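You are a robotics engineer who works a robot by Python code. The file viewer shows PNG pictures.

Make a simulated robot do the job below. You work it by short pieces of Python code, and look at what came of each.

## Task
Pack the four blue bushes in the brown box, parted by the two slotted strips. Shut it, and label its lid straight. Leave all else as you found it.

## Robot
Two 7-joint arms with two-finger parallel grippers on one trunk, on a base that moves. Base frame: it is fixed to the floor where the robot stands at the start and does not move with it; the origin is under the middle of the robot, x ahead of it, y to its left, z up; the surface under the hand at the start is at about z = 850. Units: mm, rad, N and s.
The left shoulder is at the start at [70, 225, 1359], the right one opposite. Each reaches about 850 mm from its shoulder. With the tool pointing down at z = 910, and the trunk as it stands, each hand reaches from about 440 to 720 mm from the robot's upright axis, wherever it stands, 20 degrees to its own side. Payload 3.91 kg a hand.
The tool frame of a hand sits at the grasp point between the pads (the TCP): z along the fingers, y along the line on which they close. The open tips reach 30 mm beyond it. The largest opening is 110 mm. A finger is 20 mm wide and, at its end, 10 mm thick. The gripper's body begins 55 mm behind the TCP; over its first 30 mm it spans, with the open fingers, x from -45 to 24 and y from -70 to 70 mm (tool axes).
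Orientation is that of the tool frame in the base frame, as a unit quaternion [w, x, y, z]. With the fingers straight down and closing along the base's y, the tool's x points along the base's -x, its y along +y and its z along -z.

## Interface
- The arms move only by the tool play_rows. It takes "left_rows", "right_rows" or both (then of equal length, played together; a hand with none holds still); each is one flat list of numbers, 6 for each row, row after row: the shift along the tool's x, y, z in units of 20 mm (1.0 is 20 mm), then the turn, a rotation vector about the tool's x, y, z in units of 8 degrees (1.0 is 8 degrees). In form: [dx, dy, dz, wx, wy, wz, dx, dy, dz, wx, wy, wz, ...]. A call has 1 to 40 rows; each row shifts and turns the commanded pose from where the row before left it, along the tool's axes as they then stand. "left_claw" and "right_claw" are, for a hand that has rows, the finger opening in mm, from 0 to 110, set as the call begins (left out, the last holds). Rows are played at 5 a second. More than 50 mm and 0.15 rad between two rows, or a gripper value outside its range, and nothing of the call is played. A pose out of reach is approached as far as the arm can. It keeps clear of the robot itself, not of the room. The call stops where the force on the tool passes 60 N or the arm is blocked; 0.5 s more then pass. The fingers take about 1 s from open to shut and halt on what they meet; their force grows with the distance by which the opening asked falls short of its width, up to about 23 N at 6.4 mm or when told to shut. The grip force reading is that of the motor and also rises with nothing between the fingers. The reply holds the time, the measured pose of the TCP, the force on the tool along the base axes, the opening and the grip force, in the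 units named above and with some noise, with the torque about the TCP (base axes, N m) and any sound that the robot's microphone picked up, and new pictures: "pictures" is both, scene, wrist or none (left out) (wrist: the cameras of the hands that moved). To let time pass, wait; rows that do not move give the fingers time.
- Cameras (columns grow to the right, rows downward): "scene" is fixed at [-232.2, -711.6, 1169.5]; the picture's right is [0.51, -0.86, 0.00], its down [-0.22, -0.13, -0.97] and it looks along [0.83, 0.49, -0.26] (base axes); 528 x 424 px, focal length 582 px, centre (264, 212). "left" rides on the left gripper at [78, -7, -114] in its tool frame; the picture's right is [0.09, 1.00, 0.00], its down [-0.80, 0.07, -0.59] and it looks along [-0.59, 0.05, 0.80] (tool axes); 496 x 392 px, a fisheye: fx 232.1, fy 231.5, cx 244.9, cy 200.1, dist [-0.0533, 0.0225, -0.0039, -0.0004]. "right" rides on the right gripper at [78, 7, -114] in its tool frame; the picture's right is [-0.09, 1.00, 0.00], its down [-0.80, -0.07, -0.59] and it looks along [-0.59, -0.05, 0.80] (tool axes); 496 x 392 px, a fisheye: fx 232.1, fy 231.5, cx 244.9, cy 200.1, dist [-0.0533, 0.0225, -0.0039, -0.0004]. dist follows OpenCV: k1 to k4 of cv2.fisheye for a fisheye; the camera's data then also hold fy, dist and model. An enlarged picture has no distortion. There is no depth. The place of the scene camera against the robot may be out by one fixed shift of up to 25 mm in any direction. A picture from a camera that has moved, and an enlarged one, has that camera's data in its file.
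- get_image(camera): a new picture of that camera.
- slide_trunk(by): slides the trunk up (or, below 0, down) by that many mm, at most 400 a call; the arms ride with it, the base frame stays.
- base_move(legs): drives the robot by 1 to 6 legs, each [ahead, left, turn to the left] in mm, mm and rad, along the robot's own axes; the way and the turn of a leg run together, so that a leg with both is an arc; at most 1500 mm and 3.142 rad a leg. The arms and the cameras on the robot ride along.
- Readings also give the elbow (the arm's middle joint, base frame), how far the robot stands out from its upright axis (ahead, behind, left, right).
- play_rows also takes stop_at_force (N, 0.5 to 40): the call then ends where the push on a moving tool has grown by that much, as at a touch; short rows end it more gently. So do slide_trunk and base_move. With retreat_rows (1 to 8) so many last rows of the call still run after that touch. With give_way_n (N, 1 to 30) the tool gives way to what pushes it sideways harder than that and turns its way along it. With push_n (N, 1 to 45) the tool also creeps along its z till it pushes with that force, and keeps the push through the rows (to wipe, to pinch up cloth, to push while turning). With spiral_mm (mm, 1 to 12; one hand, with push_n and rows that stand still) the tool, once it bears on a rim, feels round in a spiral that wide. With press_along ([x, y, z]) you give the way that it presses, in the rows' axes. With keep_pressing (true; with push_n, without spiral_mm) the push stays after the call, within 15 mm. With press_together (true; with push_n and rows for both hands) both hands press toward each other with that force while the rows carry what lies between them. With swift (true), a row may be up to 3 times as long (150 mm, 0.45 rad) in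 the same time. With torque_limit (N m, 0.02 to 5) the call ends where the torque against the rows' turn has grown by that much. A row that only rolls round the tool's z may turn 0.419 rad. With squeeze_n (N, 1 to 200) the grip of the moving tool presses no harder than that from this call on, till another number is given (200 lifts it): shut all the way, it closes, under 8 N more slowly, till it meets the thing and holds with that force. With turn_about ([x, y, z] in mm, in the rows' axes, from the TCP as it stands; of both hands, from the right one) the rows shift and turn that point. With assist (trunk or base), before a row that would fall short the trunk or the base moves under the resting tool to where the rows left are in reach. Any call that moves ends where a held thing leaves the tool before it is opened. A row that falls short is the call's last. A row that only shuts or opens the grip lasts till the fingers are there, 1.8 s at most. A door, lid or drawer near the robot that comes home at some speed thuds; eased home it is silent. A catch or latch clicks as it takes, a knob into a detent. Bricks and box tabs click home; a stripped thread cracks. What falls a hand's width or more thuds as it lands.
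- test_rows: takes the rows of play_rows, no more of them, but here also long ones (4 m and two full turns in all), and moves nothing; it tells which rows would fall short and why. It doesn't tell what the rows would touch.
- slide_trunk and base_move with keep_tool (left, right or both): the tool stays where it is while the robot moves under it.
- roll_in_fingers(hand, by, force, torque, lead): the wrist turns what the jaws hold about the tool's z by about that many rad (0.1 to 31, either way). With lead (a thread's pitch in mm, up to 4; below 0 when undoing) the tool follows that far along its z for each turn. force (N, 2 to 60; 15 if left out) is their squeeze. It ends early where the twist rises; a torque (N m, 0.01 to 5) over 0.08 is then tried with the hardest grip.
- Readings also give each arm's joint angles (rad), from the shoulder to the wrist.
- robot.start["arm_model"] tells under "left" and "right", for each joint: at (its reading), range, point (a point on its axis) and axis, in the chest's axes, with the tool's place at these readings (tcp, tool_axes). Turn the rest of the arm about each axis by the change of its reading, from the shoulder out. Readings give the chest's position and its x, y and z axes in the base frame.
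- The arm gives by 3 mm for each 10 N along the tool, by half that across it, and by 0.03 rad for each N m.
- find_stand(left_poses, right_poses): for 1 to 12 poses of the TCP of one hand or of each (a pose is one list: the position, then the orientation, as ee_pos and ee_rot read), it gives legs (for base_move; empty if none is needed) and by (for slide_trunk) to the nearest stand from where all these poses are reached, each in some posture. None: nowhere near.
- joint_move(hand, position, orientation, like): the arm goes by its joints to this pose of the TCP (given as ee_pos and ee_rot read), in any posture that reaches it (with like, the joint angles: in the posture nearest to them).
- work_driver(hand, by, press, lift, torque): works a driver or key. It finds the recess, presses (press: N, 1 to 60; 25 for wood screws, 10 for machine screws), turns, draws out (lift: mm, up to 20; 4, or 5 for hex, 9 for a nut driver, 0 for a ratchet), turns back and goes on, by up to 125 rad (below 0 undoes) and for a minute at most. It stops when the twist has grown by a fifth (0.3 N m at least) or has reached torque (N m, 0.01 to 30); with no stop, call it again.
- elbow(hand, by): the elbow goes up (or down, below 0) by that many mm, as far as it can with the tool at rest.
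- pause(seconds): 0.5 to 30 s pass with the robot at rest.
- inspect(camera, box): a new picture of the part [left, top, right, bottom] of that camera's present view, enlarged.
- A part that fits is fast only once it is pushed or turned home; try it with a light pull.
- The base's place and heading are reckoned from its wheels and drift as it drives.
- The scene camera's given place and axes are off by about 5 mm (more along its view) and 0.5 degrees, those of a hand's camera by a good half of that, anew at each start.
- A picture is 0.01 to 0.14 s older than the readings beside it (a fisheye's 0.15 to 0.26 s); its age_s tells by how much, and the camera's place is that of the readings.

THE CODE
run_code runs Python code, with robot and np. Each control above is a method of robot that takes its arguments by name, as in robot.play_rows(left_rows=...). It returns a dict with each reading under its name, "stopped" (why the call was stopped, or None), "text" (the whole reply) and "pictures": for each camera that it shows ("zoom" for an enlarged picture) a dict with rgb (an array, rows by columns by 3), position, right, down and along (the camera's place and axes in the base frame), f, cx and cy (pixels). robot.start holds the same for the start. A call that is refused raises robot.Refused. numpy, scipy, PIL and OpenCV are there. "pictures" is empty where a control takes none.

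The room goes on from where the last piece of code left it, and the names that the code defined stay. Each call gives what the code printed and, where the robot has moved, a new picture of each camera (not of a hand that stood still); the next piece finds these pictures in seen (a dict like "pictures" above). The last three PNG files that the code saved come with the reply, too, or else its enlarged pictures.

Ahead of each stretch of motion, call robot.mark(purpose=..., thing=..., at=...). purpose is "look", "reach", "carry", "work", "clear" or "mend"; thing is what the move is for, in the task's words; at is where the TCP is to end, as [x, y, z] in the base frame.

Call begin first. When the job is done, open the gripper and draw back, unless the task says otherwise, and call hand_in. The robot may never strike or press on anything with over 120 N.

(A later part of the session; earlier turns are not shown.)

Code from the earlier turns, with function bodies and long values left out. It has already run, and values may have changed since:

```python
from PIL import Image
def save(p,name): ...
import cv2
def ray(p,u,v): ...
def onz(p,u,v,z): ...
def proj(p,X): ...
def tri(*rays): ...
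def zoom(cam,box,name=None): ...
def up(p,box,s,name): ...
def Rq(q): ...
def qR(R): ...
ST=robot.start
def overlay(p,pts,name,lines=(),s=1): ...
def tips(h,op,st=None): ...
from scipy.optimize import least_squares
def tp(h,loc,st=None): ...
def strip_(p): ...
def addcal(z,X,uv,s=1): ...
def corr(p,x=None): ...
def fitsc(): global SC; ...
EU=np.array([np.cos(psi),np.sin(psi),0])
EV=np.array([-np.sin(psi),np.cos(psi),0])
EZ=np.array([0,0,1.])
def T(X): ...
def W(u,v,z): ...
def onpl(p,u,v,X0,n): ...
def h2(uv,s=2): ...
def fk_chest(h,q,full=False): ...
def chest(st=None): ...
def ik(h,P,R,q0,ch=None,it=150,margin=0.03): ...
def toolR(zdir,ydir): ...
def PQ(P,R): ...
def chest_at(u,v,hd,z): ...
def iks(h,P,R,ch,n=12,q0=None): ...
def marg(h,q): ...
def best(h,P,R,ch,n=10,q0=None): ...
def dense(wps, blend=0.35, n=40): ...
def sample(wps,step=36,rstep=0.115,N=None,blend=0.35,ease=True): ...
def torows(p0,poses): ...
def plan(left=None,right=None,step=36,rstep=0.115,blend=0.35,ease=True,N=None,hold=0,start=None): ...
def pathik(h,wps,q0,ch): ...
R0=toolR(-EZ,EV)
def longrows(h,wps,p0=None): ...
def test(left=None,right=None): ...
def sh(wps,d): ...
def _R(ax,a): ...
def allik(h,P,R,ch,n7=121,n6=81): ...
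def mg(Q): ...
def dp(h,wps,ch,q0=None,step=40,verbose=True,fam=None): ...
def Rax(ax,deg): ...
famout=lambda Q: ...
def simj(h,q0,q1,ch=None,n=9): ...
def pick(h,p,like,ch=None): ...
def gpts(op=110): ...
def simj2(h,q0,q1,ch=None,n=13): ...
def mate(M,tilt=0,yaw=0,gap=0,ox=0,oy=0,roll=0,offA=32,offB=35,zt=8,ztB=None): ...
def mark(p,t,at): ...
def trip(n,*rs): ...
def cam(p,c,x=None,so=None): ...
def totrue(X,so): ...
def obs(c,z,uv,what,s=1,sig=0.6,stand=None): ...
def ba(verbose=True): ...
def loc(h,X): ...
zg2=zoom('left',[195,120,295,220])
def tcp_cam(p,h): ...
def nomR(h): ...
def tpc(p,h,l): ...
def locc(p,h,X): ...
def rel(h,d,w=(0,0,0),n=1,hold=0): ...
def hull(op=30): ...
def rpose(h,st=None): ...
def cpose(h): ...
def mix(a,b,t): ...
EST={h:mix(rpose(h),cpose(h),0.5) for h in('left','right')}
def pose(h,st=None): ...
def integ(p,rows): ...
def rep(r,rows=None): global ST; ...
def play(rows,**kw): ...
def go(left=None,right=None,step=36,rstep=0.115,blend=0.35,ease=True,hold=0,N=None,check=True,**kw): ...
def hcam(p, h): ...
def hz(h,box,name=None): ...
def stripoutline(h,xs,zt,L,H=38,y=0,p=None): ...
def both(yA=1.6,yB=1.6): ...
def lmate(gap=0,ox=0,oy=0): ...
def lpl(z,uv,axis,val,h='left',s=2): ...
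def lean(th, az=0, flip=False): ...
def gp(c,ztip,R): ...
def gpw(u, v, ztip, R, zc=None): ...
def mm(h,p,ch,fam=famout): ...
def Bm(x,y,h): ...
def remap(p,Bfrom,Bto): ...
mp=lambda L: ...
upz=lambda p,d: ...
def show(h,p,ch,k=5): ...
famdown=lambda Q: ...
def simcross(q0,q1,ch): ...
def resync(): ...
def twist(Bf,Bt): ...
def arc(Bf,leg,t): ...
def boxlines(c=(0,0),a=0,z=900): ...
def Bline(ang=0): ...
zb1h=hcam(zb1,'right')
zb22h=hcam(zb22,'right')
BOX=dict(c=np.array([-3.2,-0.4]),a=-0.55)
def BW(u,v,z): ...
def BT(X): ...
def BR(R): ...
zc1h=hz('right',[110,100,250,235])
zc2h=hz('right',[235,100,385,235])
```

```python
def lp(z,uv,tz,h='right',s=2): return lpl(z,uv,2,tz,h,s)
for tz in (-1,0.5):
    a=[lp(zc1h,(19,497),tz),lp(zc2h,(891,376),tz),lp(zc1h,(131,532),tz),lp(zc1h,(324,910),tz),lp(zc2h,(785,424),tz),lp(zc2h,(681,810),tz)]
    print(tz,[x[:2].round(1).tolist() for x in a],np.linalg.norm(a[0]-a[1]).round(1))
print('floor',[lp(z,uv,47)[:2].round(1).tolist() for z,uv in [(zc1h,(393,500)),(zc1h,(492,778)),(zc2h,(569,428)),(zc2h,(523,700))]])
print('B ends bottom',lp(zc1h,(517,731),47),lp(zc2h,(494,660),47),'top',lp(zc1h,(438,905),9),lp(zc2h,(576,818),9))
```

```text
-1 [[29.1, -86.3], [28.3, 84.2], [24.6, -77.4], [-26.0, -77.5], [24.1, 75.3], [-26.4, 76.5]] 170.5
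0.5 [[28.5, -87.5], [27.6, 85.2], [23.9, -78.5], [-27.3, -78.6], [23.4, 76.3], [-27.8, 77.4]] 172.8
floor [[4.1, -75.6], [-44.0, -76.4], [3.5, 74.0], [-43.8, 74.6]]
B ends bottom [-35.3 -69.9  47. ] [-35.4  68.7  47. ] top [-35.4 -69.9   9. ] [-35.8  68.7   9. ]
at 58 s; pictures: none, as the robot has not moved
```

```python
P,R=pose('right'); mark('clear','cross of strips',P+[0,0,60])
play(dict(right_rows=[0.]*6*2+rel('right',[0,0,-5])+rel('right',[0,0,-15])+rel('right',[0,0,-22])+rel('right',[0,0,-18])),right_claw=14)
zf4=hz('left',[170,160,230,210],'a.png'); zf3=hz('left',[250,132,310,190],'b.png')
zc3=hz('right',[130,100,360,235],'c.png')
```

```text
t 60.1 stopped None
  right T [ 27.6   3.  959.6] dev 1.6 z [-0.0, -0.002, -1.0] y [0.007, 1.0, -0.002] F [-0.1  0.5  0.5] open 14.2 grip 0.0 q [-0.15, 0.23, -0.98, 1.93, 0.01, -1.66, 0.89]
at 60 s; pictures: scene, right, a.png, b.png, c.png
```

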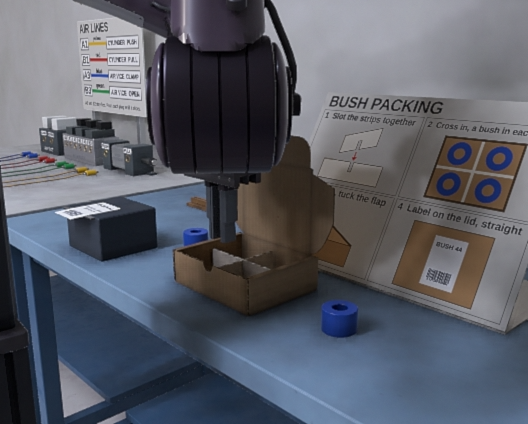

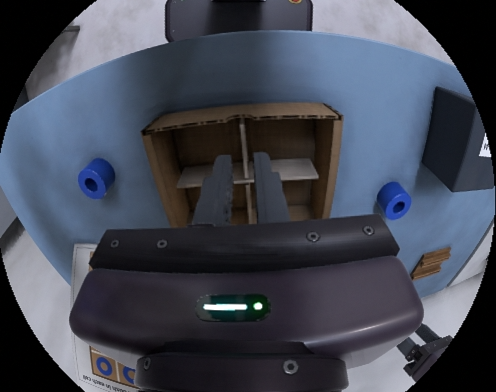

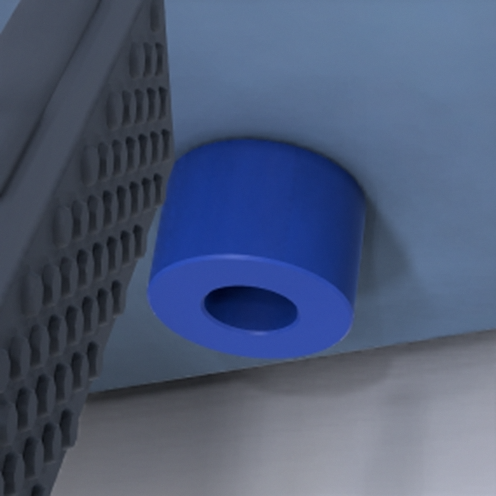

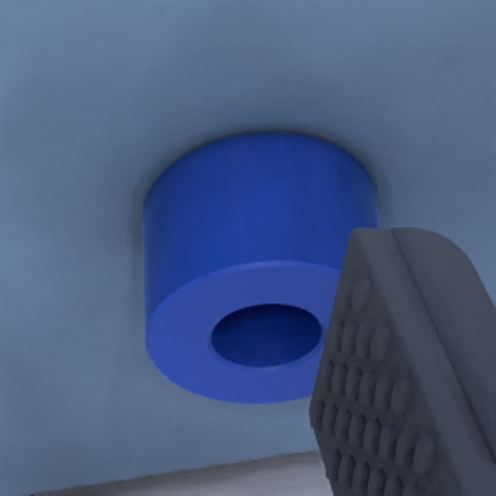

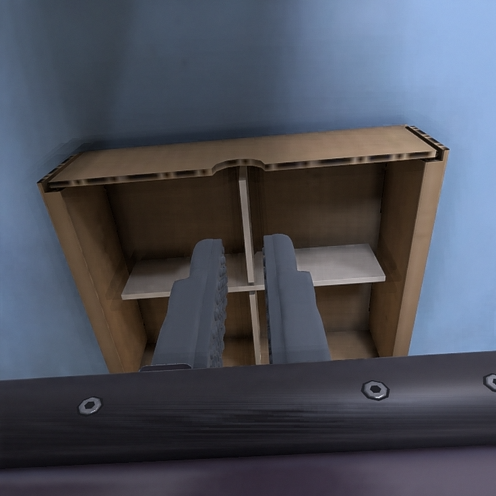

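```python
for z in (900,901.5):
    a=[onz(zc3,37,183,z),onz(zc3,450,149,z)]; print(z,[T(x) for x in a],np.linalg.norm(a[0]-a[1]))
print('B',T(onz(zc3,122,296,890.5)),T(onz(zc3,385,279,890.5)),'A',T(onz(zc3,243,180,890.5)),T(onz(zc3,258,360,890.5)))
print('b4',T(onz(zf4,251,308,880)),'b3',T(onz(zf3,266,335,880)))
zb1h=hz('right',[72,152,122,204]); overlay(zb1h,[],'a.png')
def bushfit(z,c0,ztop=880,name=None):
    # fit a 44 x 30 cylinder's silhouette to the blue mask
    im=z['rgb'].astype(float); m=(im[...,2]>1.75*im[...,0]+6)&(im[...,2]>1.55*im[...,1])
    m=cv2.morphologyEx(m.astype(np.uint8),cv2.MORPH_CLOSE,np.ones((7,7),np.uint8))
    n,lab=cv2.connectedComponents(m); u,v=proj(z,W(*c0,ztop-12)).astype(int)
    ys,xs=np.nonzero(m); k=lab[ys,xs][np.argmin((xs-u)**2+(ys-v)**2)]
    cs,_=cv2.findContours((lab==k).astype(np.uint8),cv2.RETR_EXTERNAL,cv2.CHAIN_APPROX_NONE); c=max(cs,key=len)[::4,0].astype(float)
    a=np.linspace(0,2*np.pi,48,endpoint=False)
    def sil(x): return cv2.convexHull(np.array([proj(z,W(x[0]+22*np.cos(t),x[1]+22*np.sin(t),zz)) for zz in(x[2]-0.6,x[2]-29.6) for t in a],np.float32))
    def res(x): H=sil(x); return np.r_[[cv2.pointPolygonTest(H,(p[0],p[1]),True) for p in c],(x[2]-ztop)*6]
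    s=least_squares(res,[c0[0],c0[1],ztop],loss='cauchy',f_scale=1.5,diff_step=2e-4,x_scale=1.)
    if name:
        I=z['rgb'].copy(); cv2.polylines(I,[sil(s.x).astype(np.int32)],True,(0,255,0),1); Image.fromarray(I).save(name)
    print('bush',s.x,'median px %.1f'%np.median(np.abs(s.fun))); return s.x
x1=bushfit(zb1h,(51,-184),name='a.png'); x4=bushfit(zf4,(462,100),name='b.png'); x3=bushfit(zf3,(449,249),name='c.png')
```

```text
900 [array([ -0.4, -82.1, 900. ]), array([  1. ,  87.7, 900. ])] 169.7222380477528
901.5 [array([ -0.8, -81.3, 901.5]), array([  0.5,  87. , 901.5])] 168.26011021995947
B [ 64.  -65.6 890.5] [ 65.7  71.5 890.5] A [  9.    3.7 890.5] [115.4   2.6 890.5]
b4 [471.7 100.4 880. ] b3 [453.7 249.2 880. ]
bush [  57.1 -185.7  877.6] median px 0.4
bush [472.5  99.6 880.1] median px 0.6
bush [456.4 248.7 878.8] median px 0.5
at 60 s; pictures: a.png, b.png, c.png
```

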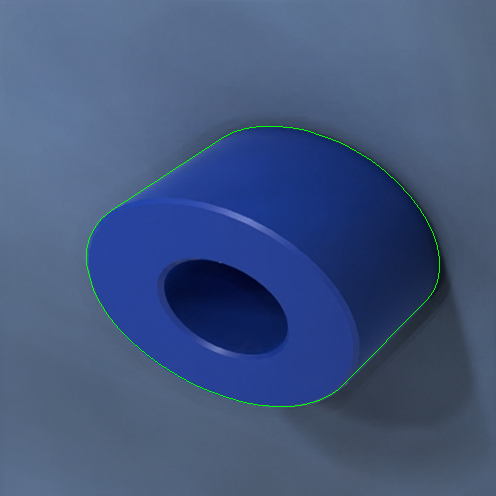

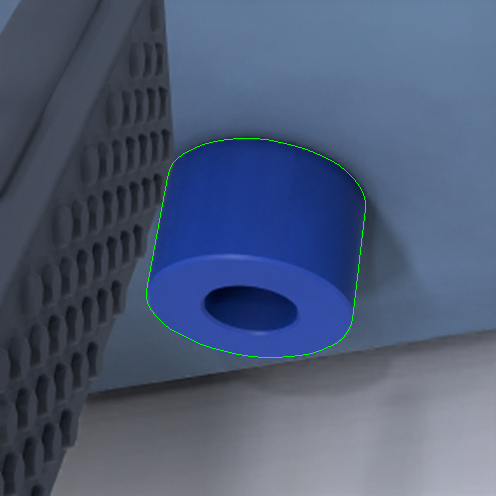

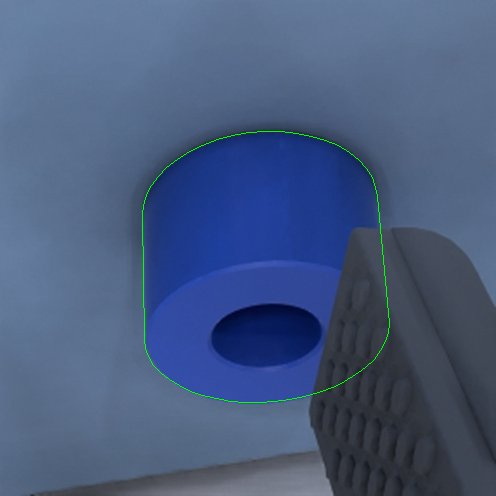

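```python
BOX=dict(c=np.array([-0.2,2.8]),a=-0.45)
zq_=cam(zg2,'left'); Pq,Rq_=tcp_cam(zg2,'left')
for uv in [(246,335),(100,350),(57,510),(0,517),(688,368),(822,400),(866,568),(942,587)]:
    print((Rq_.T@(onpl(zq_,*h2(uv),Pq+Rq_[:,0]*9.5,Rq_[:,0])-Pq)).round(1),end=' ')
print()
def gpo(c,ztip,R):
    # TCP with the tips' middle at height ztip and the pads' lower part over the bush axis
    d=R[:,2]; Ptip=np.array([c[0],c[1],ztip+4.])+d*(4/-d[2]); return (Ptip-30*d,R)
for th in (15,18,22):
    print(th)
    g4=gpo(W(*x4[:2],0),870,lean(th,-35)); pl=gpo(BW(95.5,-38,0),877,BR(lean(th))); g1=gpo(W(55.5,-185.5,0),870,lean(5))
    test(left=[upz(g4,55),g4,upz(g4,45),(W(290,235,965),lean(th,-15)),(W(45,205,975),lean(th)),upz(gpo(BW(60,-20,0),877,BR(lean(th))),65),upz(pl,55),pl],right=[upz(g1,60),g1,upz(g1,80)])
```

```text
[  9.5 -16.2  31.1] [  9.5 -26.1  26.7] [  9.5 -25.4   3.7] [  9.5 -28.7   2.3] [ 9.5 16.3 31.7] [ 9.5 25.8 28.1] [ 9.5 25.7  4.2] [ 9.5 30.4  2.6] 
15
every row is in reach
18
every row is in reach
22
every row is in reach
at 60 s; pictures: scene
```

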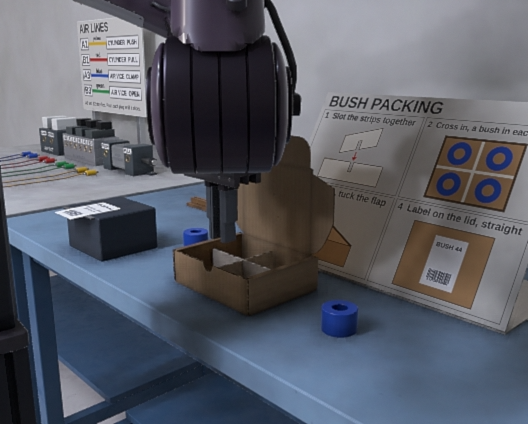

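```python
PO=np.array([W(189+(335-189)*t,v,850+(1115-850)*t) for t in np.linspace(0,1,25) for v in np.linspace(-335,92,25)])
LID=np.array([BW(126,v,z) for v in np.linspace(-113,113,16) for z in np.linspace(902,1066,14) if abs(v)<73 or z<1018])
def armpts(h,q,ch=None):
    C,Rc=ch or chest(); p,r,pts,axs=fk_chest(h,q,True); J=[C+Rc@pts[i] for i in(3,4,5,6)]
    return np.array([a+(b-a)*t for a,b in zip(J[:-1],J[1:]) for t in np.linspace(0,1,6)])
def dist(A,B): return np.linalg.norm(A[:,None]-B[None],axis=2).min()
g4=gpo(W(*x4[:2],0),870,lean(15,-35))
for p in (upz(g4,55),g4):
    Q,E=allik('left',*p,chest()); Q=Q[Q[:,1]<1.5]
    d=[dist(armpts('left',q),PO) for q in Q]; i=np.linalg.norm(Q-ST['left_joint angles'],axis=1).argmin()
    print('hand',dist(p[0]+hull(72)@p[1].T,PO).round(),'arm axis: min %.0f max %.0f nearest posture %.0f'%(min(d),max(d),d[i]),Q[i].round(2).tolist())
```

```text
hand 51.0 arm axis: min 52 max 103 nearest posture 103 [1.08, 0.18, -1.12, 0.4, -0.96, -0.35, 0.98]
hand 56.0 arm axis: min 39 max 85 nearest posture 85 [0.89, 0.03, -0.24, 0.24, -0.42, -0.81, 0.0]
at 60 s; pictures: none, as the robot has not moved
```

```python
TH=17
g4=gpo(W(*x4[:2],0),870,lean(TH,-35)); g1=gpo(W(55.5,-185.5,0),870,lean(3))
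mark('reach','blue bushes',g4[0])
go(left=[(W(400,185,985),lean(20,-32)),upz(g4,50)],right=[(W(36,-95,965),lean(2)),upz(g1,45)],step=30,right_claw=70)
def around(h,X,half,name=None):
    p=hcam(robot.get_image(camera=h)['pictures'][h],h); u,v=proj(p,X)
    return hz(h,[max(0,u-half),max(0,v-half),min(496,u+half),min(392,v+half)],name)
x4=bushfit(around('left',W(*x4[:2],868),40),x4[:2],name='a.png'); x1=bushfit(around('right',W(55.5,-185.5,868),40),x1[:2],name='b.png')
```

```text
t 62.7 stopped None
  left T [466.4 104.4 948.6] dev 1.4 z [0.24, -0.168, -0.956] y [0.574, 0.819, 0.001] F [ 0.2  0.1 -0.1] open 72.3 grip 0.0 q [1.03, 0.27, -1.16, 0.56, -0.93, -0.33, 1.04]
  right T [  54.5 -186.   945.3] dev 2.3 z [0.05, 0.0, -0.999] y [-0.002, 1.0, 0.0] F [-0.  -0.2  0.3] open 69.9 grip 0.1 q [-0.55, 0.18, -0.25, 2.1, -0.1, -1.48, 0.29]
bush [472.1 102.5 879.3] median px 0.4
bush [  54.7 -184.3  879.1] median px 0.4
at 63 s; pictures: scene, right, left, a.png, b.png
```

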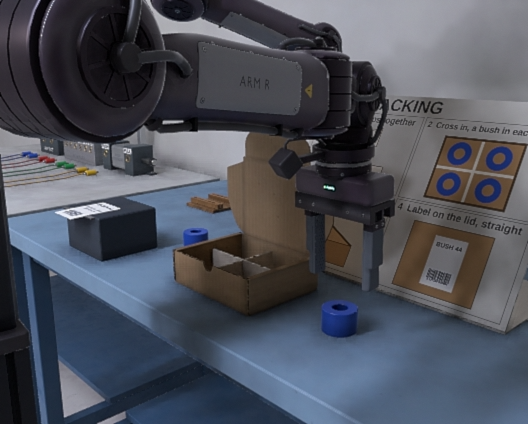

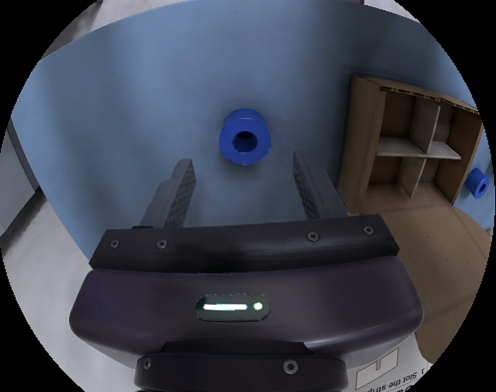

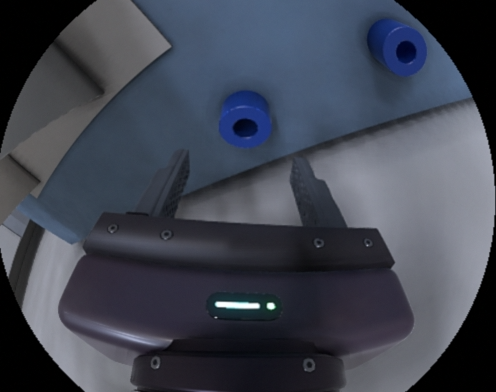

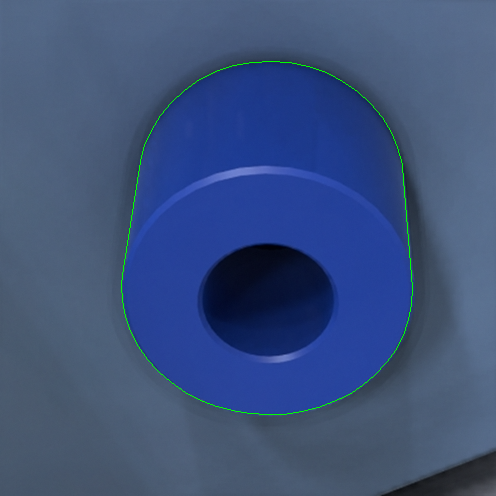

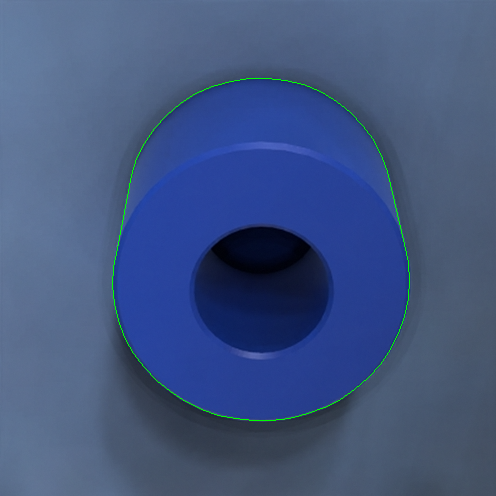

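```python
x3=bushfit(around('left',W(*x3[:2],868),42),x3[:2],name='c.png')
g4=gpo(W(*x4[:2],0),869,lean(TH,-35)); g1=gpo(W(*x1[:2],0),869,lean(3))
go(left=[g4],right=[g1],step=18,left_claw=60,right_claw=60)
play(dict(left_rows=[0.]*6,right_rows=[0.]*6),left_claw=0,right_claw=0)
y4=bushfit(around('left',W(*x4[:2],868),55),x4[:2],name='a.png'); y1=bushfit(around('right',W(*x1[:2],868),55),x1[:2],name='b.png')
HB={'left':loc('left',W(*y4)),'right':loc('right',W(*y1))}; print(HB)
```

```text
bush [454.9 251.9 878. ] median px 0.3
t 64.2 stopped None
  left T [466.1 106.9 897.1] dev 2.2 z [0.239, -0.169, -0.956] y [0.574, 0.819, -0.001] F [-0.1  0.9 -0.7] open 60.1 grip 0.0 q [0.99, 0.06, -0.65, 0.1, -0.68, -0.5, 0.41]
  right T [  53.1 -184.7  898.6] dev 2.1 z [0.052, -0.001, -0.999] y [0.0, 1.0, -0.001] F [-0.3  0.1  0.5] open 59.8 grip 0.1 q [-0.52, 0.21, -0.29, 1.96, -0.08, -1.35, 0.32]
t 65.8 stopped None
  left T [466.2 107.1 896.8] dev 1.2 z [0.238, -0.169, -0.957] y [0.574, 0.819, -0.002] F [0.3 0.1 0.3] open 42.7 grip 23.2 q [0.99, 0.06, -0.63, 0.09, -0.67, -0.52, 0.39]
  right T [  53.1 -184.9  898.6] dev 0.7 z [0.051, -0.001, -0.999] y [0.0, 1.0, -0.001] F [-1.4 -0.7 -0.2] open 42.9 grip 22.5 q [-0.52, 0.21, -0.28, 1.96, -0.08, -1.35, 0.32]
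bush [472.4 102.6 880.2] median px 0.6
bush [  56. -185.  880.] median px 0.6
{'left': array([-2.5, -0.1, 18.1]), 'right': array([-1.9, -0.1, 18.7])}
at 66 s; pictures: scene, right, left, c.png, a.png, b.png
```

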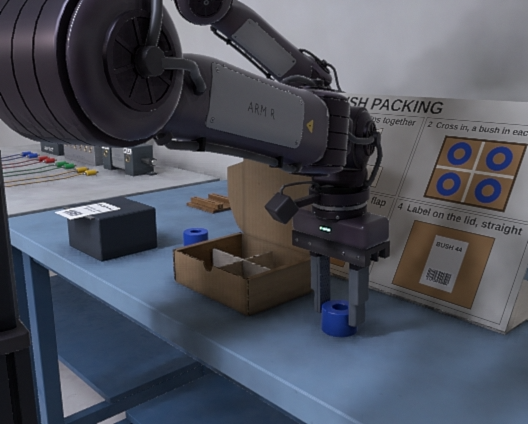

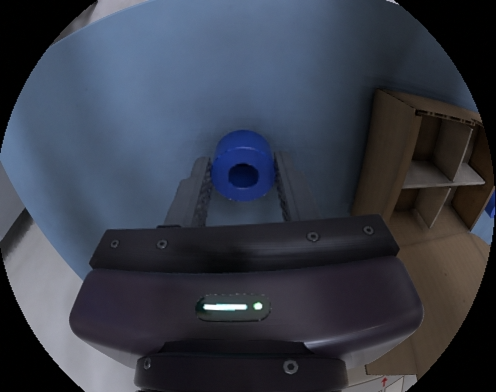

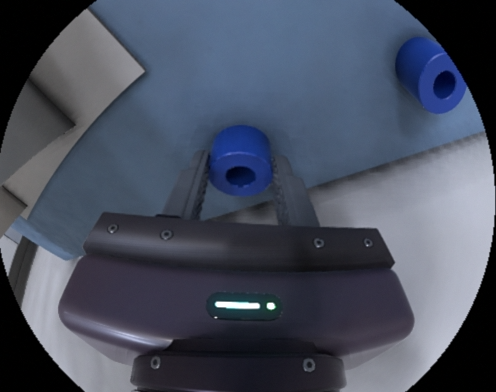

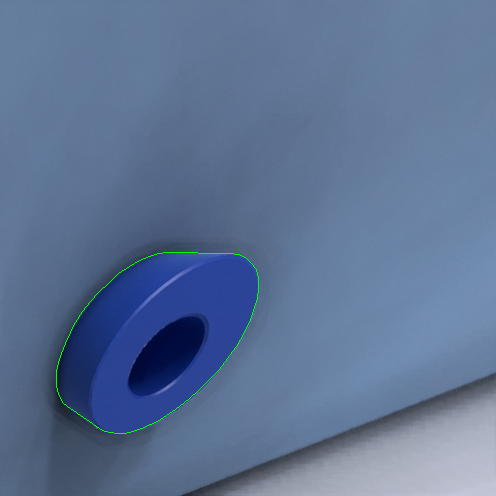

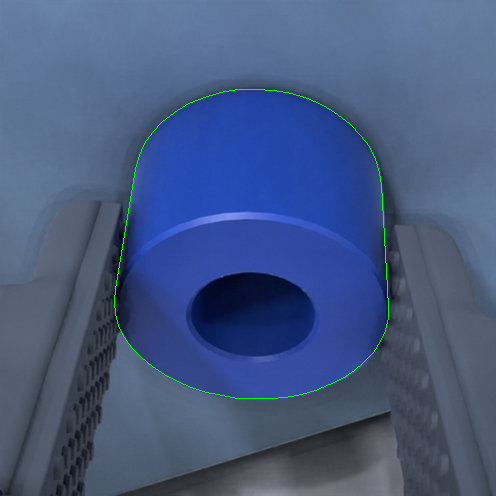

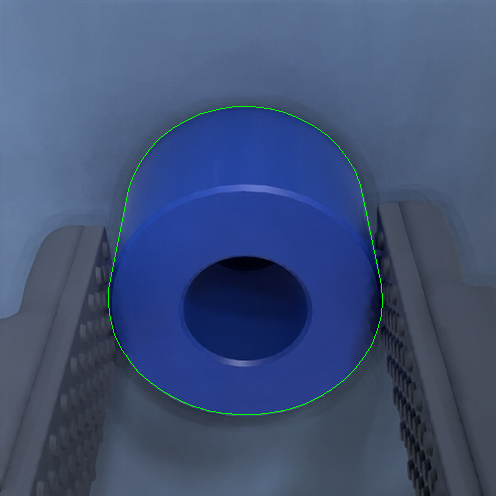

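```python
def holdpose(h,Xtop,R): return (np.array(Xtop)-R@HB[h],R)
pr=holdpose('right',BW(36,-37,884.8),BR(lean(3)))
Lwait=(W(55,205,975),lean(TH))
PL_,PR_=pose('left'),pose('right')
mark('carry','blue bushes',pr[0])
wl=[(PL_[0]+[0,0,55]+(-20*EU+18*EV),PL_[1]),(W(290,235,968),lean(TH,-15)),Lwait]
wr=[upz(PR_,80),upz(pr,72),upz(pr,48)]
n=len(sample([PL_]+wl)); 
for P,R in sample([PR_]+wr,N=n): print(BT(P+R@HB['right']).round(),end=' ')
print(); print([int(dist(P+hull(44)@R.T,np.vstack([LID,PO]))) for P,R in sample([PL_]+wl,N=n)])
go(left=wl,right=wr,hold=1)
zc3=hz('right',[130,50,390,235],'c.png'); overlay(zc3,[],'c.png',lines=boxlines(BOX['c'],BOX['a'],901.5),s=2)
```

```text
[  58. -187.  886.] [  58. -187.  898.] [  58. -187.  915.] [  58. -187.  931.] [  57. -182.  947.] [  55. -168.  955.] [  53. -152.  958.] [  50. -136.  959.] [  48. -119.  959.] [  45. -103.  958.] [ 43. -86. 958.] [ 41. -70. 957.] [ 38. -53. 955.] [ 36. -38. 950.] [ 36. -37. 939.] [ 36. -37. 933.] 
[54, 52, 40, 28, 27, 29, 41, 49, 58, 64, 41, 35, 31, 32, 45, 53]
t 69.9 stopped None
  left T [ 54.7 205.  975.2] dev 1.1 z [0.292, -0.001, -0.956] y [-0.0, 1.0, -0.002] F [ 0.1 -1.4 -0.7] open 42.7 grip 22.9 q [-0.35, 1.25, -0.72, 2.34, -0.33, -1.02, 1.71]
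  right T [ 32.7 -34.  951.2] dev 1.3 z [0.053, -0.001, -0.999] y [0.009, 1.0, -0.001] F [-0.6  1.2 -0.4] open 42.9 grip 23.2 q [-0.18, 0.33, -0.93, 1.98, -0.0, -1.57, 0.88]
at 70 s; pictures: scene, right, left, c.png
```

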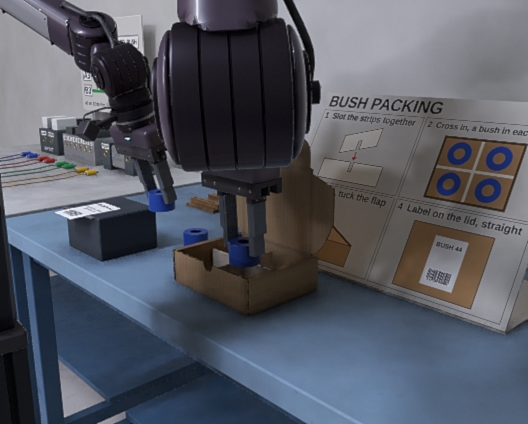

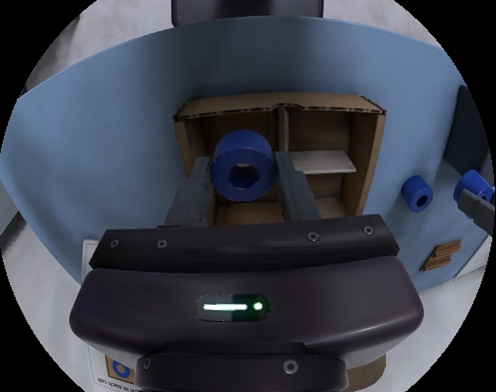

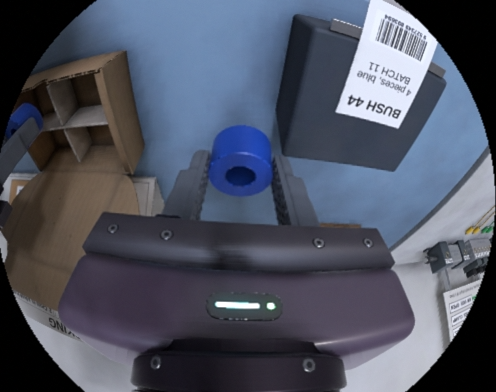

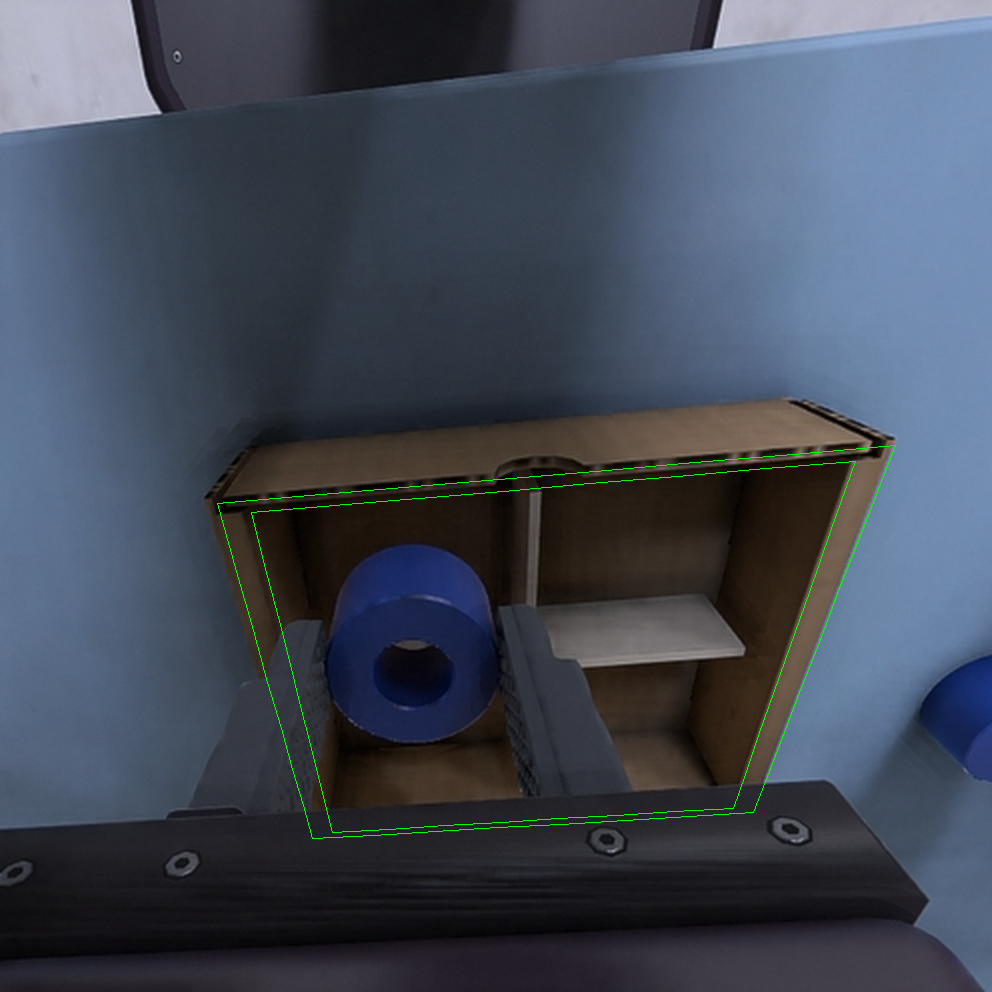

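```python
def boxfit(z,uvR,uvL,s=2,setit=True,wid=168.2):
    f=lambda zz:(onz(z,*h2(uvR,s),zz),onz(z,*h2(uvL,s),zz))
    w=[np.linalg.norm(np.subtract(*f(zz))) for zz in(895,905)]; zz=895+10*(w[0]-wid)/(w[0]-w[1]); a,b=[T(x) for x in f(zz)]
    c=(a+b)[:2]/2; ang=-np.degrees(np.arctan2(b[0]-a[0],b[1]-a[1])); print('box',c,round(ang,2),'ztop %.1f'%zz)
    if setit: BOX.update(c=c,a=0.5*(ang+BOX['a']) if abs(ang-BOX['a'])<1 else ang,z=zz)
boxfit(zc3,(205,498),(894,439))
print('A',BT(onz(zc3,*h2((535,492)),BOX['z']-11)),BT(onz(zc3,*h2((532,600)),BOX['z']-11)),'B end',BT(onz(zc3,*h2((745,652)),BOX['z']-11)))
```

```text
box [-2.1  0.9] -0.5 ztop 902.6
A [  9.1   0.7 891.6] [ 41.    1.1 891.6] B end [ 65.2  70.1 891.6]
at 70 s; pictures: none, as the robot has not moved
```

```python
pr=holdpose('right',BW(36,-37,BOX['z']-49.2+30+2),BR(lean(3)))
r=go(right=[upz(pr,30),pr],step=12,stop_at_force=5)
print(BT(tp('right',HB['right'])))
if not r['stopped']:
    mark('clear','blue bush',upz(pr,55)[0])
    play(dict(right_rows=[0.]*6),right_claw=47.5)
    go(right=[upz(pose('right'),55)],step=18)
zc3=hz('right',[130,70,390,235],'c.png'); overlay(zc3,[],'c.png',lines=boxlines(BOX['c'],BOX['a'],BOX['z']),s=2)
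```

```text
t 72.2 stopped None
  right T [ 31.  -36.2 904.1] dev 1.2 z [0.053, -0.002, -0.999] y [0.009, 1.0, -0.001] F [-0.6 -0.1 -0.4] open 42.9 grip 22.7 q [-0.18, 0.33, -0.94, 1.85, 0.0, -1.44, 0.88]
[ 36.4 -36.9 885.5]
t 72.9 stopped None
  right T [ 31.2 -36.3 904.1] dev 0.6 z [0.053, -0.003, -0.999] y [0.01, 1.0, -0.002] F [-1.1  0.2 -0.2] open 47.8 grip 0.0 q [-0.18, 0.33, -0.94, 1.85, 0.0, -1.44, 0.88]
t 74.4 stopped None
  right T [ 30.7 -36.6 959.2] dev 1.7 z [0.054, -0.003, -0.999] y [0.01, 1.0, -0.003] F [-0.2 -0.6 -0.1] open 47.8 grip 0.1 q [-0.19, 0.34, -0.92, 2.01, 0.01, -1.59, 0.87]
at 74 s; pictures: scene, right, c.png
```

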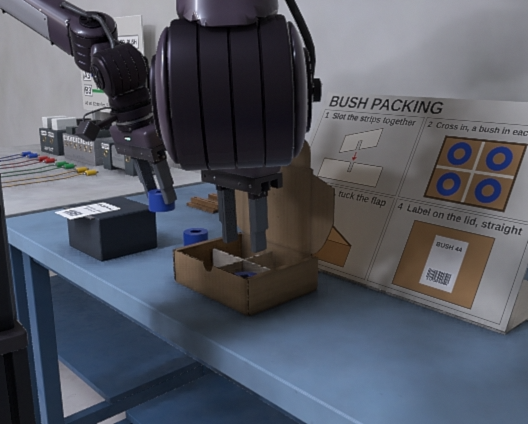

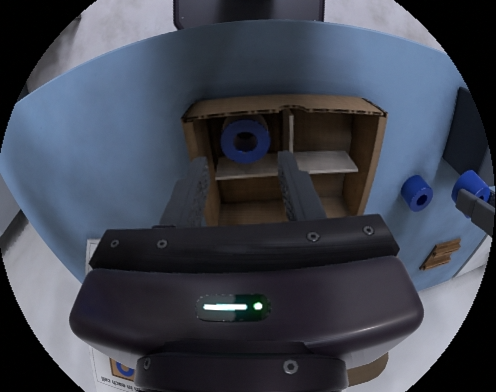

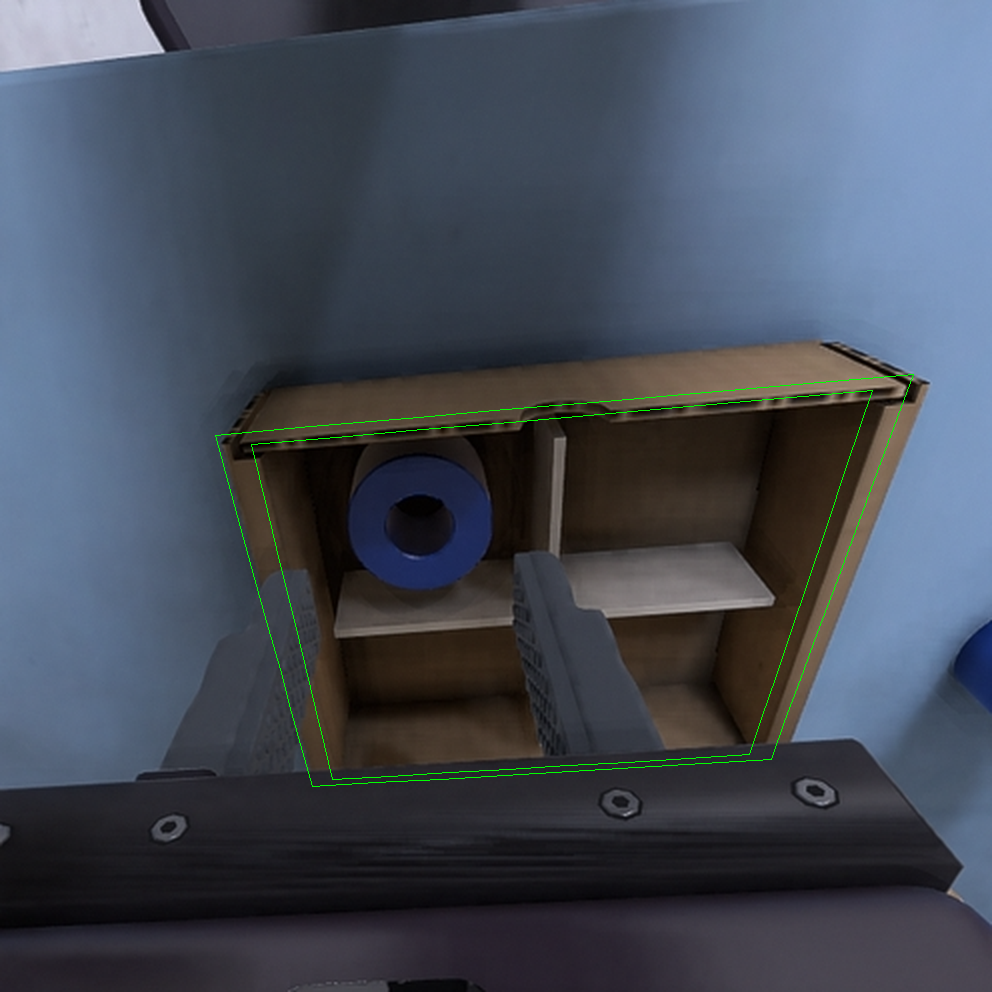

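```python
boxfit(zc3,(221,443),(929,383))
print('A',BT(onz(zc3,*h2((560,438)),BOX['z']-11)),BT(onz(zc3,*h2((556,550)),BOX['z']-11)),'B ends',BT(onz(zc3,*h2((775,600)),BOX['z']-11)),BT(onz(zc3,*h2((335,633)),BOX['z']-11)))
BOX.update(c=np.array([-1.0,2.4]),z=901.8)
pl=holdpose('left',BW(95,-37,BOX['z']-49.2+30+4.5),BR(lean(TH)))
Rpark=(BW(25,-240,1020),Rax(EZ,40)@R0)
wl=[upz(holdpose('left',BW(72,40,887),BR(lean(TH))),66),upz(holdpose('left',BW(88,-37,887),BR(lean(TH))),62),upz(pl,44)]
wr=[(BW(25,-130,985),Rax(EZ,10)@R0),Rpark]
n=len(sample([pose('left')]+wl,step=30))
A_=sample([pose('left')]+wl,N=n,step=30); B_=sample([pose('right')]+wr,N=n)
def hull2(op=30):
    pts=[[x,y,z] for x in(-10,10) for y in(-op/2-14,op/2+14) for z in(-50,-20,5,30)]
    pts+=[[x,y,z] for x in(-24,24) for y in(-72,-37,0,37,72) for z in(-55,-85,-115)]+[[-45,y,z] for y in(-25,0,25) for z in(-65,-85,-105)]
    pts+=[[x,y,z] for x in(60,100) for y in(-22,22) for z in(-105,-150)]+[[40*np.cos(a),40*np.sin(a),z] for a in np.arange(0,6.2,0.785) for z in(-150,-200)]
    return np.array(pts,float)
print([int(dist(a[0]+hull2(44)@a[1].T,b[0]+hull2(44)@b[1].T)) for a,b in zip(A_,B_)])
print([int(max(BT(x)[0] for x in a[0]+hull(44)@a[1].T)) for a in A_]); print([int((a[0]+a[1]@HB['left'])[2]-30) for a in A_])
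mark('carry','blue bush',pl[0])
go(left=wl,right=wr,step=30,hold=1,right_claw=30)
zc3=hz('left',[130,20,420,235]); overlay(zc3,[],'c.png',lines=boxlines(BOX['c'],BOX['a'],BOX['z']),s=2)
```

```text
box [-0.9  3. ] -0.57 ztop 905.7
A [  9.5   1.  894.7] [ 41.8   1.6 894.7] B ends [ 64.6  70.2 894.7] [ 65.3 -67.6 894.7]
[97, 95, 92, 90, 86, 78, 69, 61, 55, 62, 73]
[81, 83, 84, 86, 88, 90, 93, 98, 104, 110, 114]
[928, 927, 926, 925, 924, 923, 922, 921, 919, 910, 901]
t 78.1 stopped None
  left T [ 86.1 -35.1 947.5] dev 1.0 z [0.292, -0.003, -0.956] y [0.009, 1.0, -0.0] F [0.4 0.4 0. ] open 42.7 grip 23.0 q [0.17, 0.42, -1.2, 1.89, -0.23, -1.48, 1.55]
  right T [  22.1 -237.7 1019.9] dev 1.2 z [-0.001, 0.0, -1.0] y [-0.643, 0.765, 0.001] F [ 0.2 -0.1 -0.3] open 30.0 grip 0.1 q [-0.68, -0.02, 0.0, 2.37, -0.15, -1.68, -0.67]
at 78 s; pictures: scene, right, left, c.png
```

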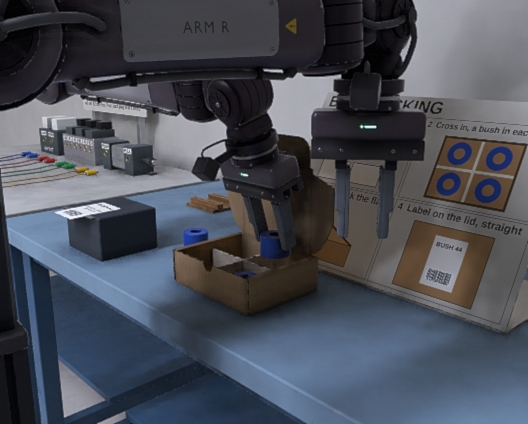

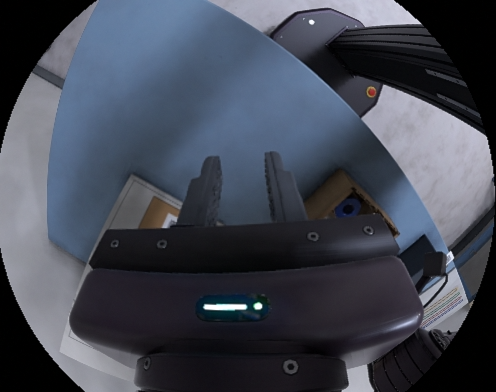

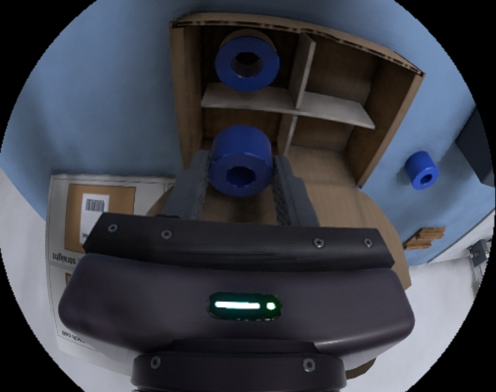

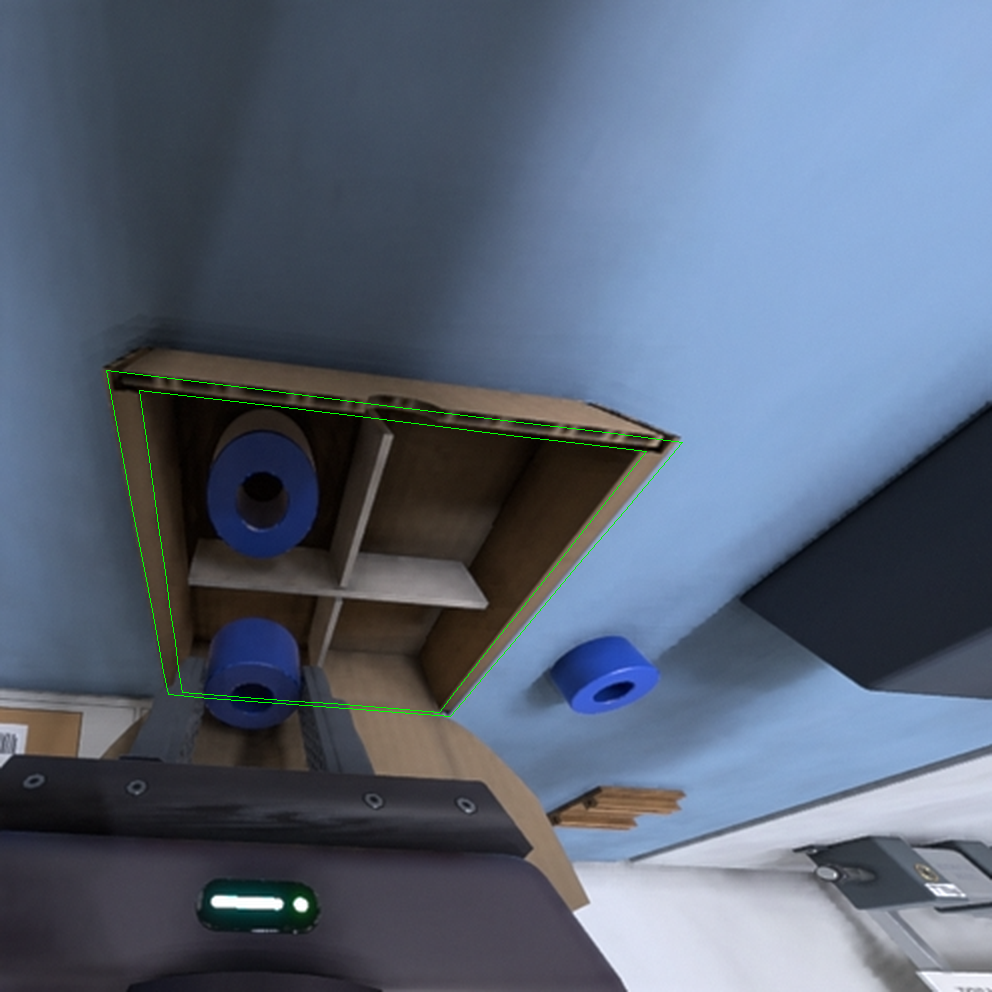

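```python
boxfit(zc3,(105,368),(680,437))
print('A',BT(onz(zc3,*h2((388,433)),BOX['z']-11)),BT(onz(zc3,*h2((343,586)),BOX['z']-11)),BT(onz(zc3,*h2((326,660)),BOX['z']-11)),'B ends',BT(onz(zc3,*h2((487,605)),BOX['z']-11)),BT(onz(zc3,*h2((189,582)),BOX['z']-11)))
def setdown(h,u,v,R,drop,rise=55,back=0):
    p=holdpose(h,BW(u,v,BOX['z']-49.2+30+drop),R)
    r=go(**{h:[upz(p,28),p]},step=12,stop_at_force=5); print(BT(tp(h,HB[h])))
    if r['stopped']: return False
    mark('clear','blue bush',upz(p,rise)[0])
    play({h+'_rows':[0.]*6},**{h+'_claw':47.5})
    P,R=pose(h); go(**{h:[(P+[0,0,rise]-back*EU,R)]},step=18); return True
x2=bushfit(around('left',W(123,197,868),35),(123,197),name='a.png')
```

```text
box [-1.5  1.8] -0.35 ztop 899.8
A [  8.7   0.7 888.8] [ 61.9   1.  888.8] [105.4   3.8 888.8] B ends [ 64.6  70.2 888.8] [ 66.8 -68.3 888.8]
bush [123.4 198.2 877. ] median px 0.3
at 78 s; pictures: a.png
```

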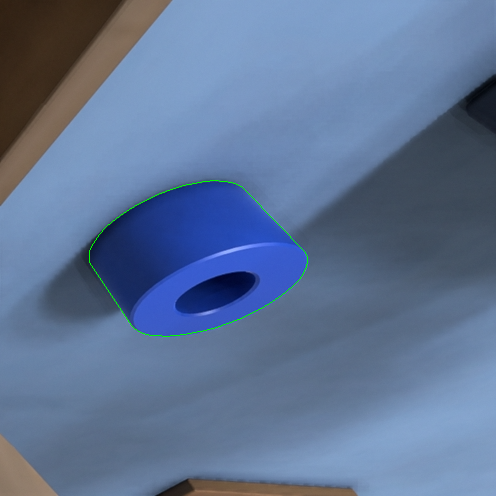

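```python
BOX['z']=901.0
mark('carry','blue bush',holdpose('left',BW(95,-36.8,886),BR(lean(TH)))[0])
setdown('left',95,-36.8,BR(lean(TH)),4.5,rise=52,back=6)
zc3=hz('left',[150,0,430,200]); overlay(zc3,[],'c.png',s=2)
```

```text
t 80.5 stopped None
  left T [ 85.5 -35.6 902.9] dev 0.3 z [0.292, -0.002, -0.956] y [0.008, 1.0, 0.0] F [-0.   0.1 -1.1] open 42.7 grip 22.7 q [0.25, 0.41, -1.31, 1.75, -0.26, -1.36, 1.67]
[ 94.9 -36.9 886.3]
t 81.3 stopped None
  left T [ 85.6 -35.7 902.9] dev 0.6 z [0.291, -0.002, -0.957] y [0.008, 1.0, 0.0] F [-0.4  0.2  0.3] open 47.7 grip 0.1 q [0.25, 0.41, -1.3, 1.75, -0.26, -1.36, 1.67]
t 82.7 stopped None
  left T [ 79.4 -35.4 954.9] dev 1.4 z [0.291, -0.002, -0.957] y [0.008, 1.0, 0.0] F [0.6 0.7 0.3] open 47.7 grip 0.2 q [0.16, 0.42, -1.19, 1.92, -0.3, -1.5, 1.61]
at 83 s; pictures: scene, left, c.png
```

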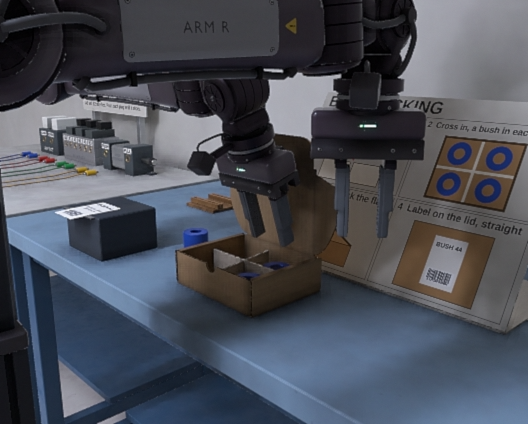

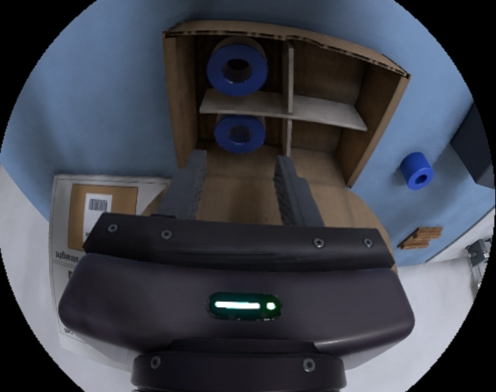

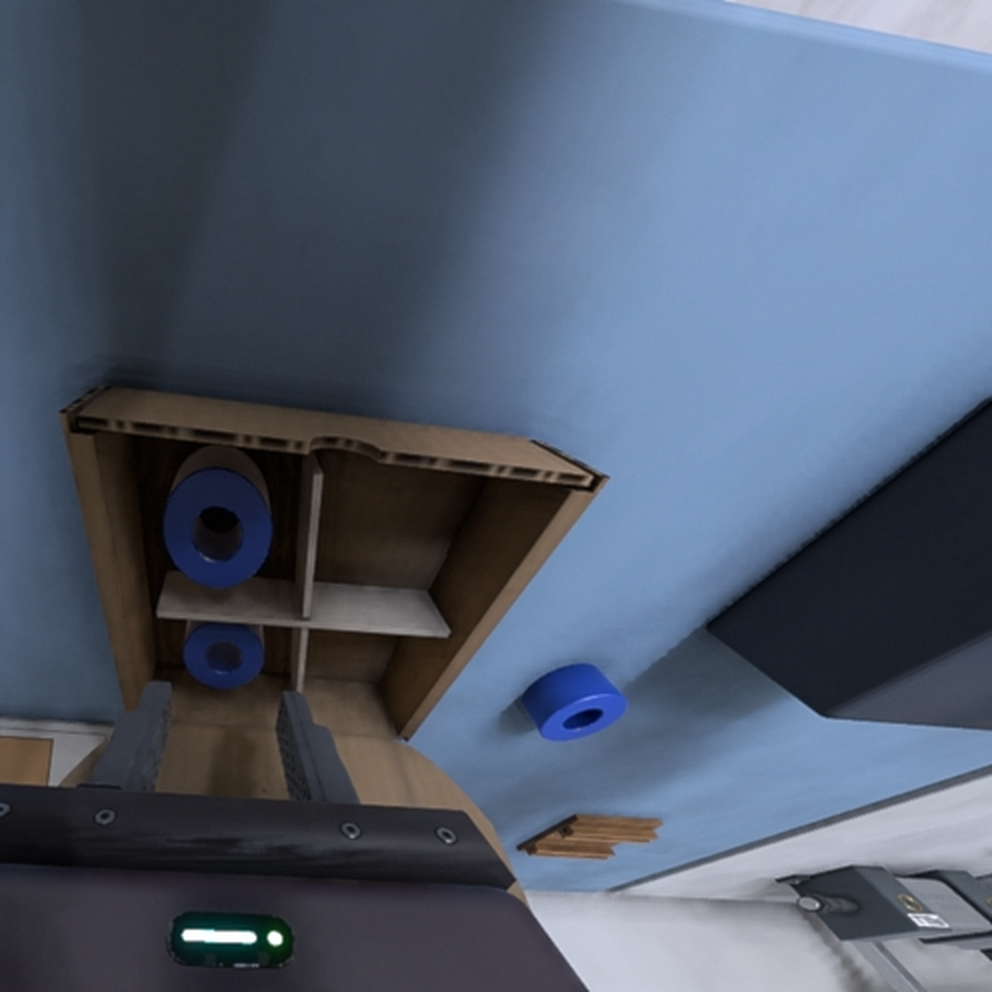

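```python
boxfit(zc3,(59,412),(609,477)); zz_=BOX['z']
print('A',BT(onz(zc3,*h2((318,472)),zz_-11)),BT(onz(zc3,*h2((305,615)),zz_-11)),BT(onz(zc3,*h2((301,688)),zz_-11)),'B ends',BT(onz(zc3,*h2((450,634)),zz_-11)),BT(onz(zc3,*h2((155,614)),zz_-11)))
print('bushes',BT(onz(zc3,*h2((217,532)),zz_-19)),BT(onz(zc3,*h2((223,657)),zz_-19)),'BL',BT(onz(zc3,*h2((410,738)),zz_)))
zsd=cam(zoom('scene',[160,120,350,320]),'scene'); overlay(zsd,[],'a.png',lines=boxlines((0.5,0.5),-0.2,901.5),s=2)
zci=hz('left',[160,20,330,190]); overlay(zci,[],'b.png',s=2)
```

```text
box [-1.  -5.7] -0.4 ztop 902.1
A [  9.5  -4.3 891.1] [ 61.4   4.4 891.1] [104.7  13.1 891.1] B ends [ 64.2  75.  891.1] [ 67.7 -64.4 891.1]
bushes [ 34.1 -37.8 883.1] [ 94.5 -31.5 883.1] BL [127.   83.8 902.1]
at 83 s; pictures: a.png, b.png
```

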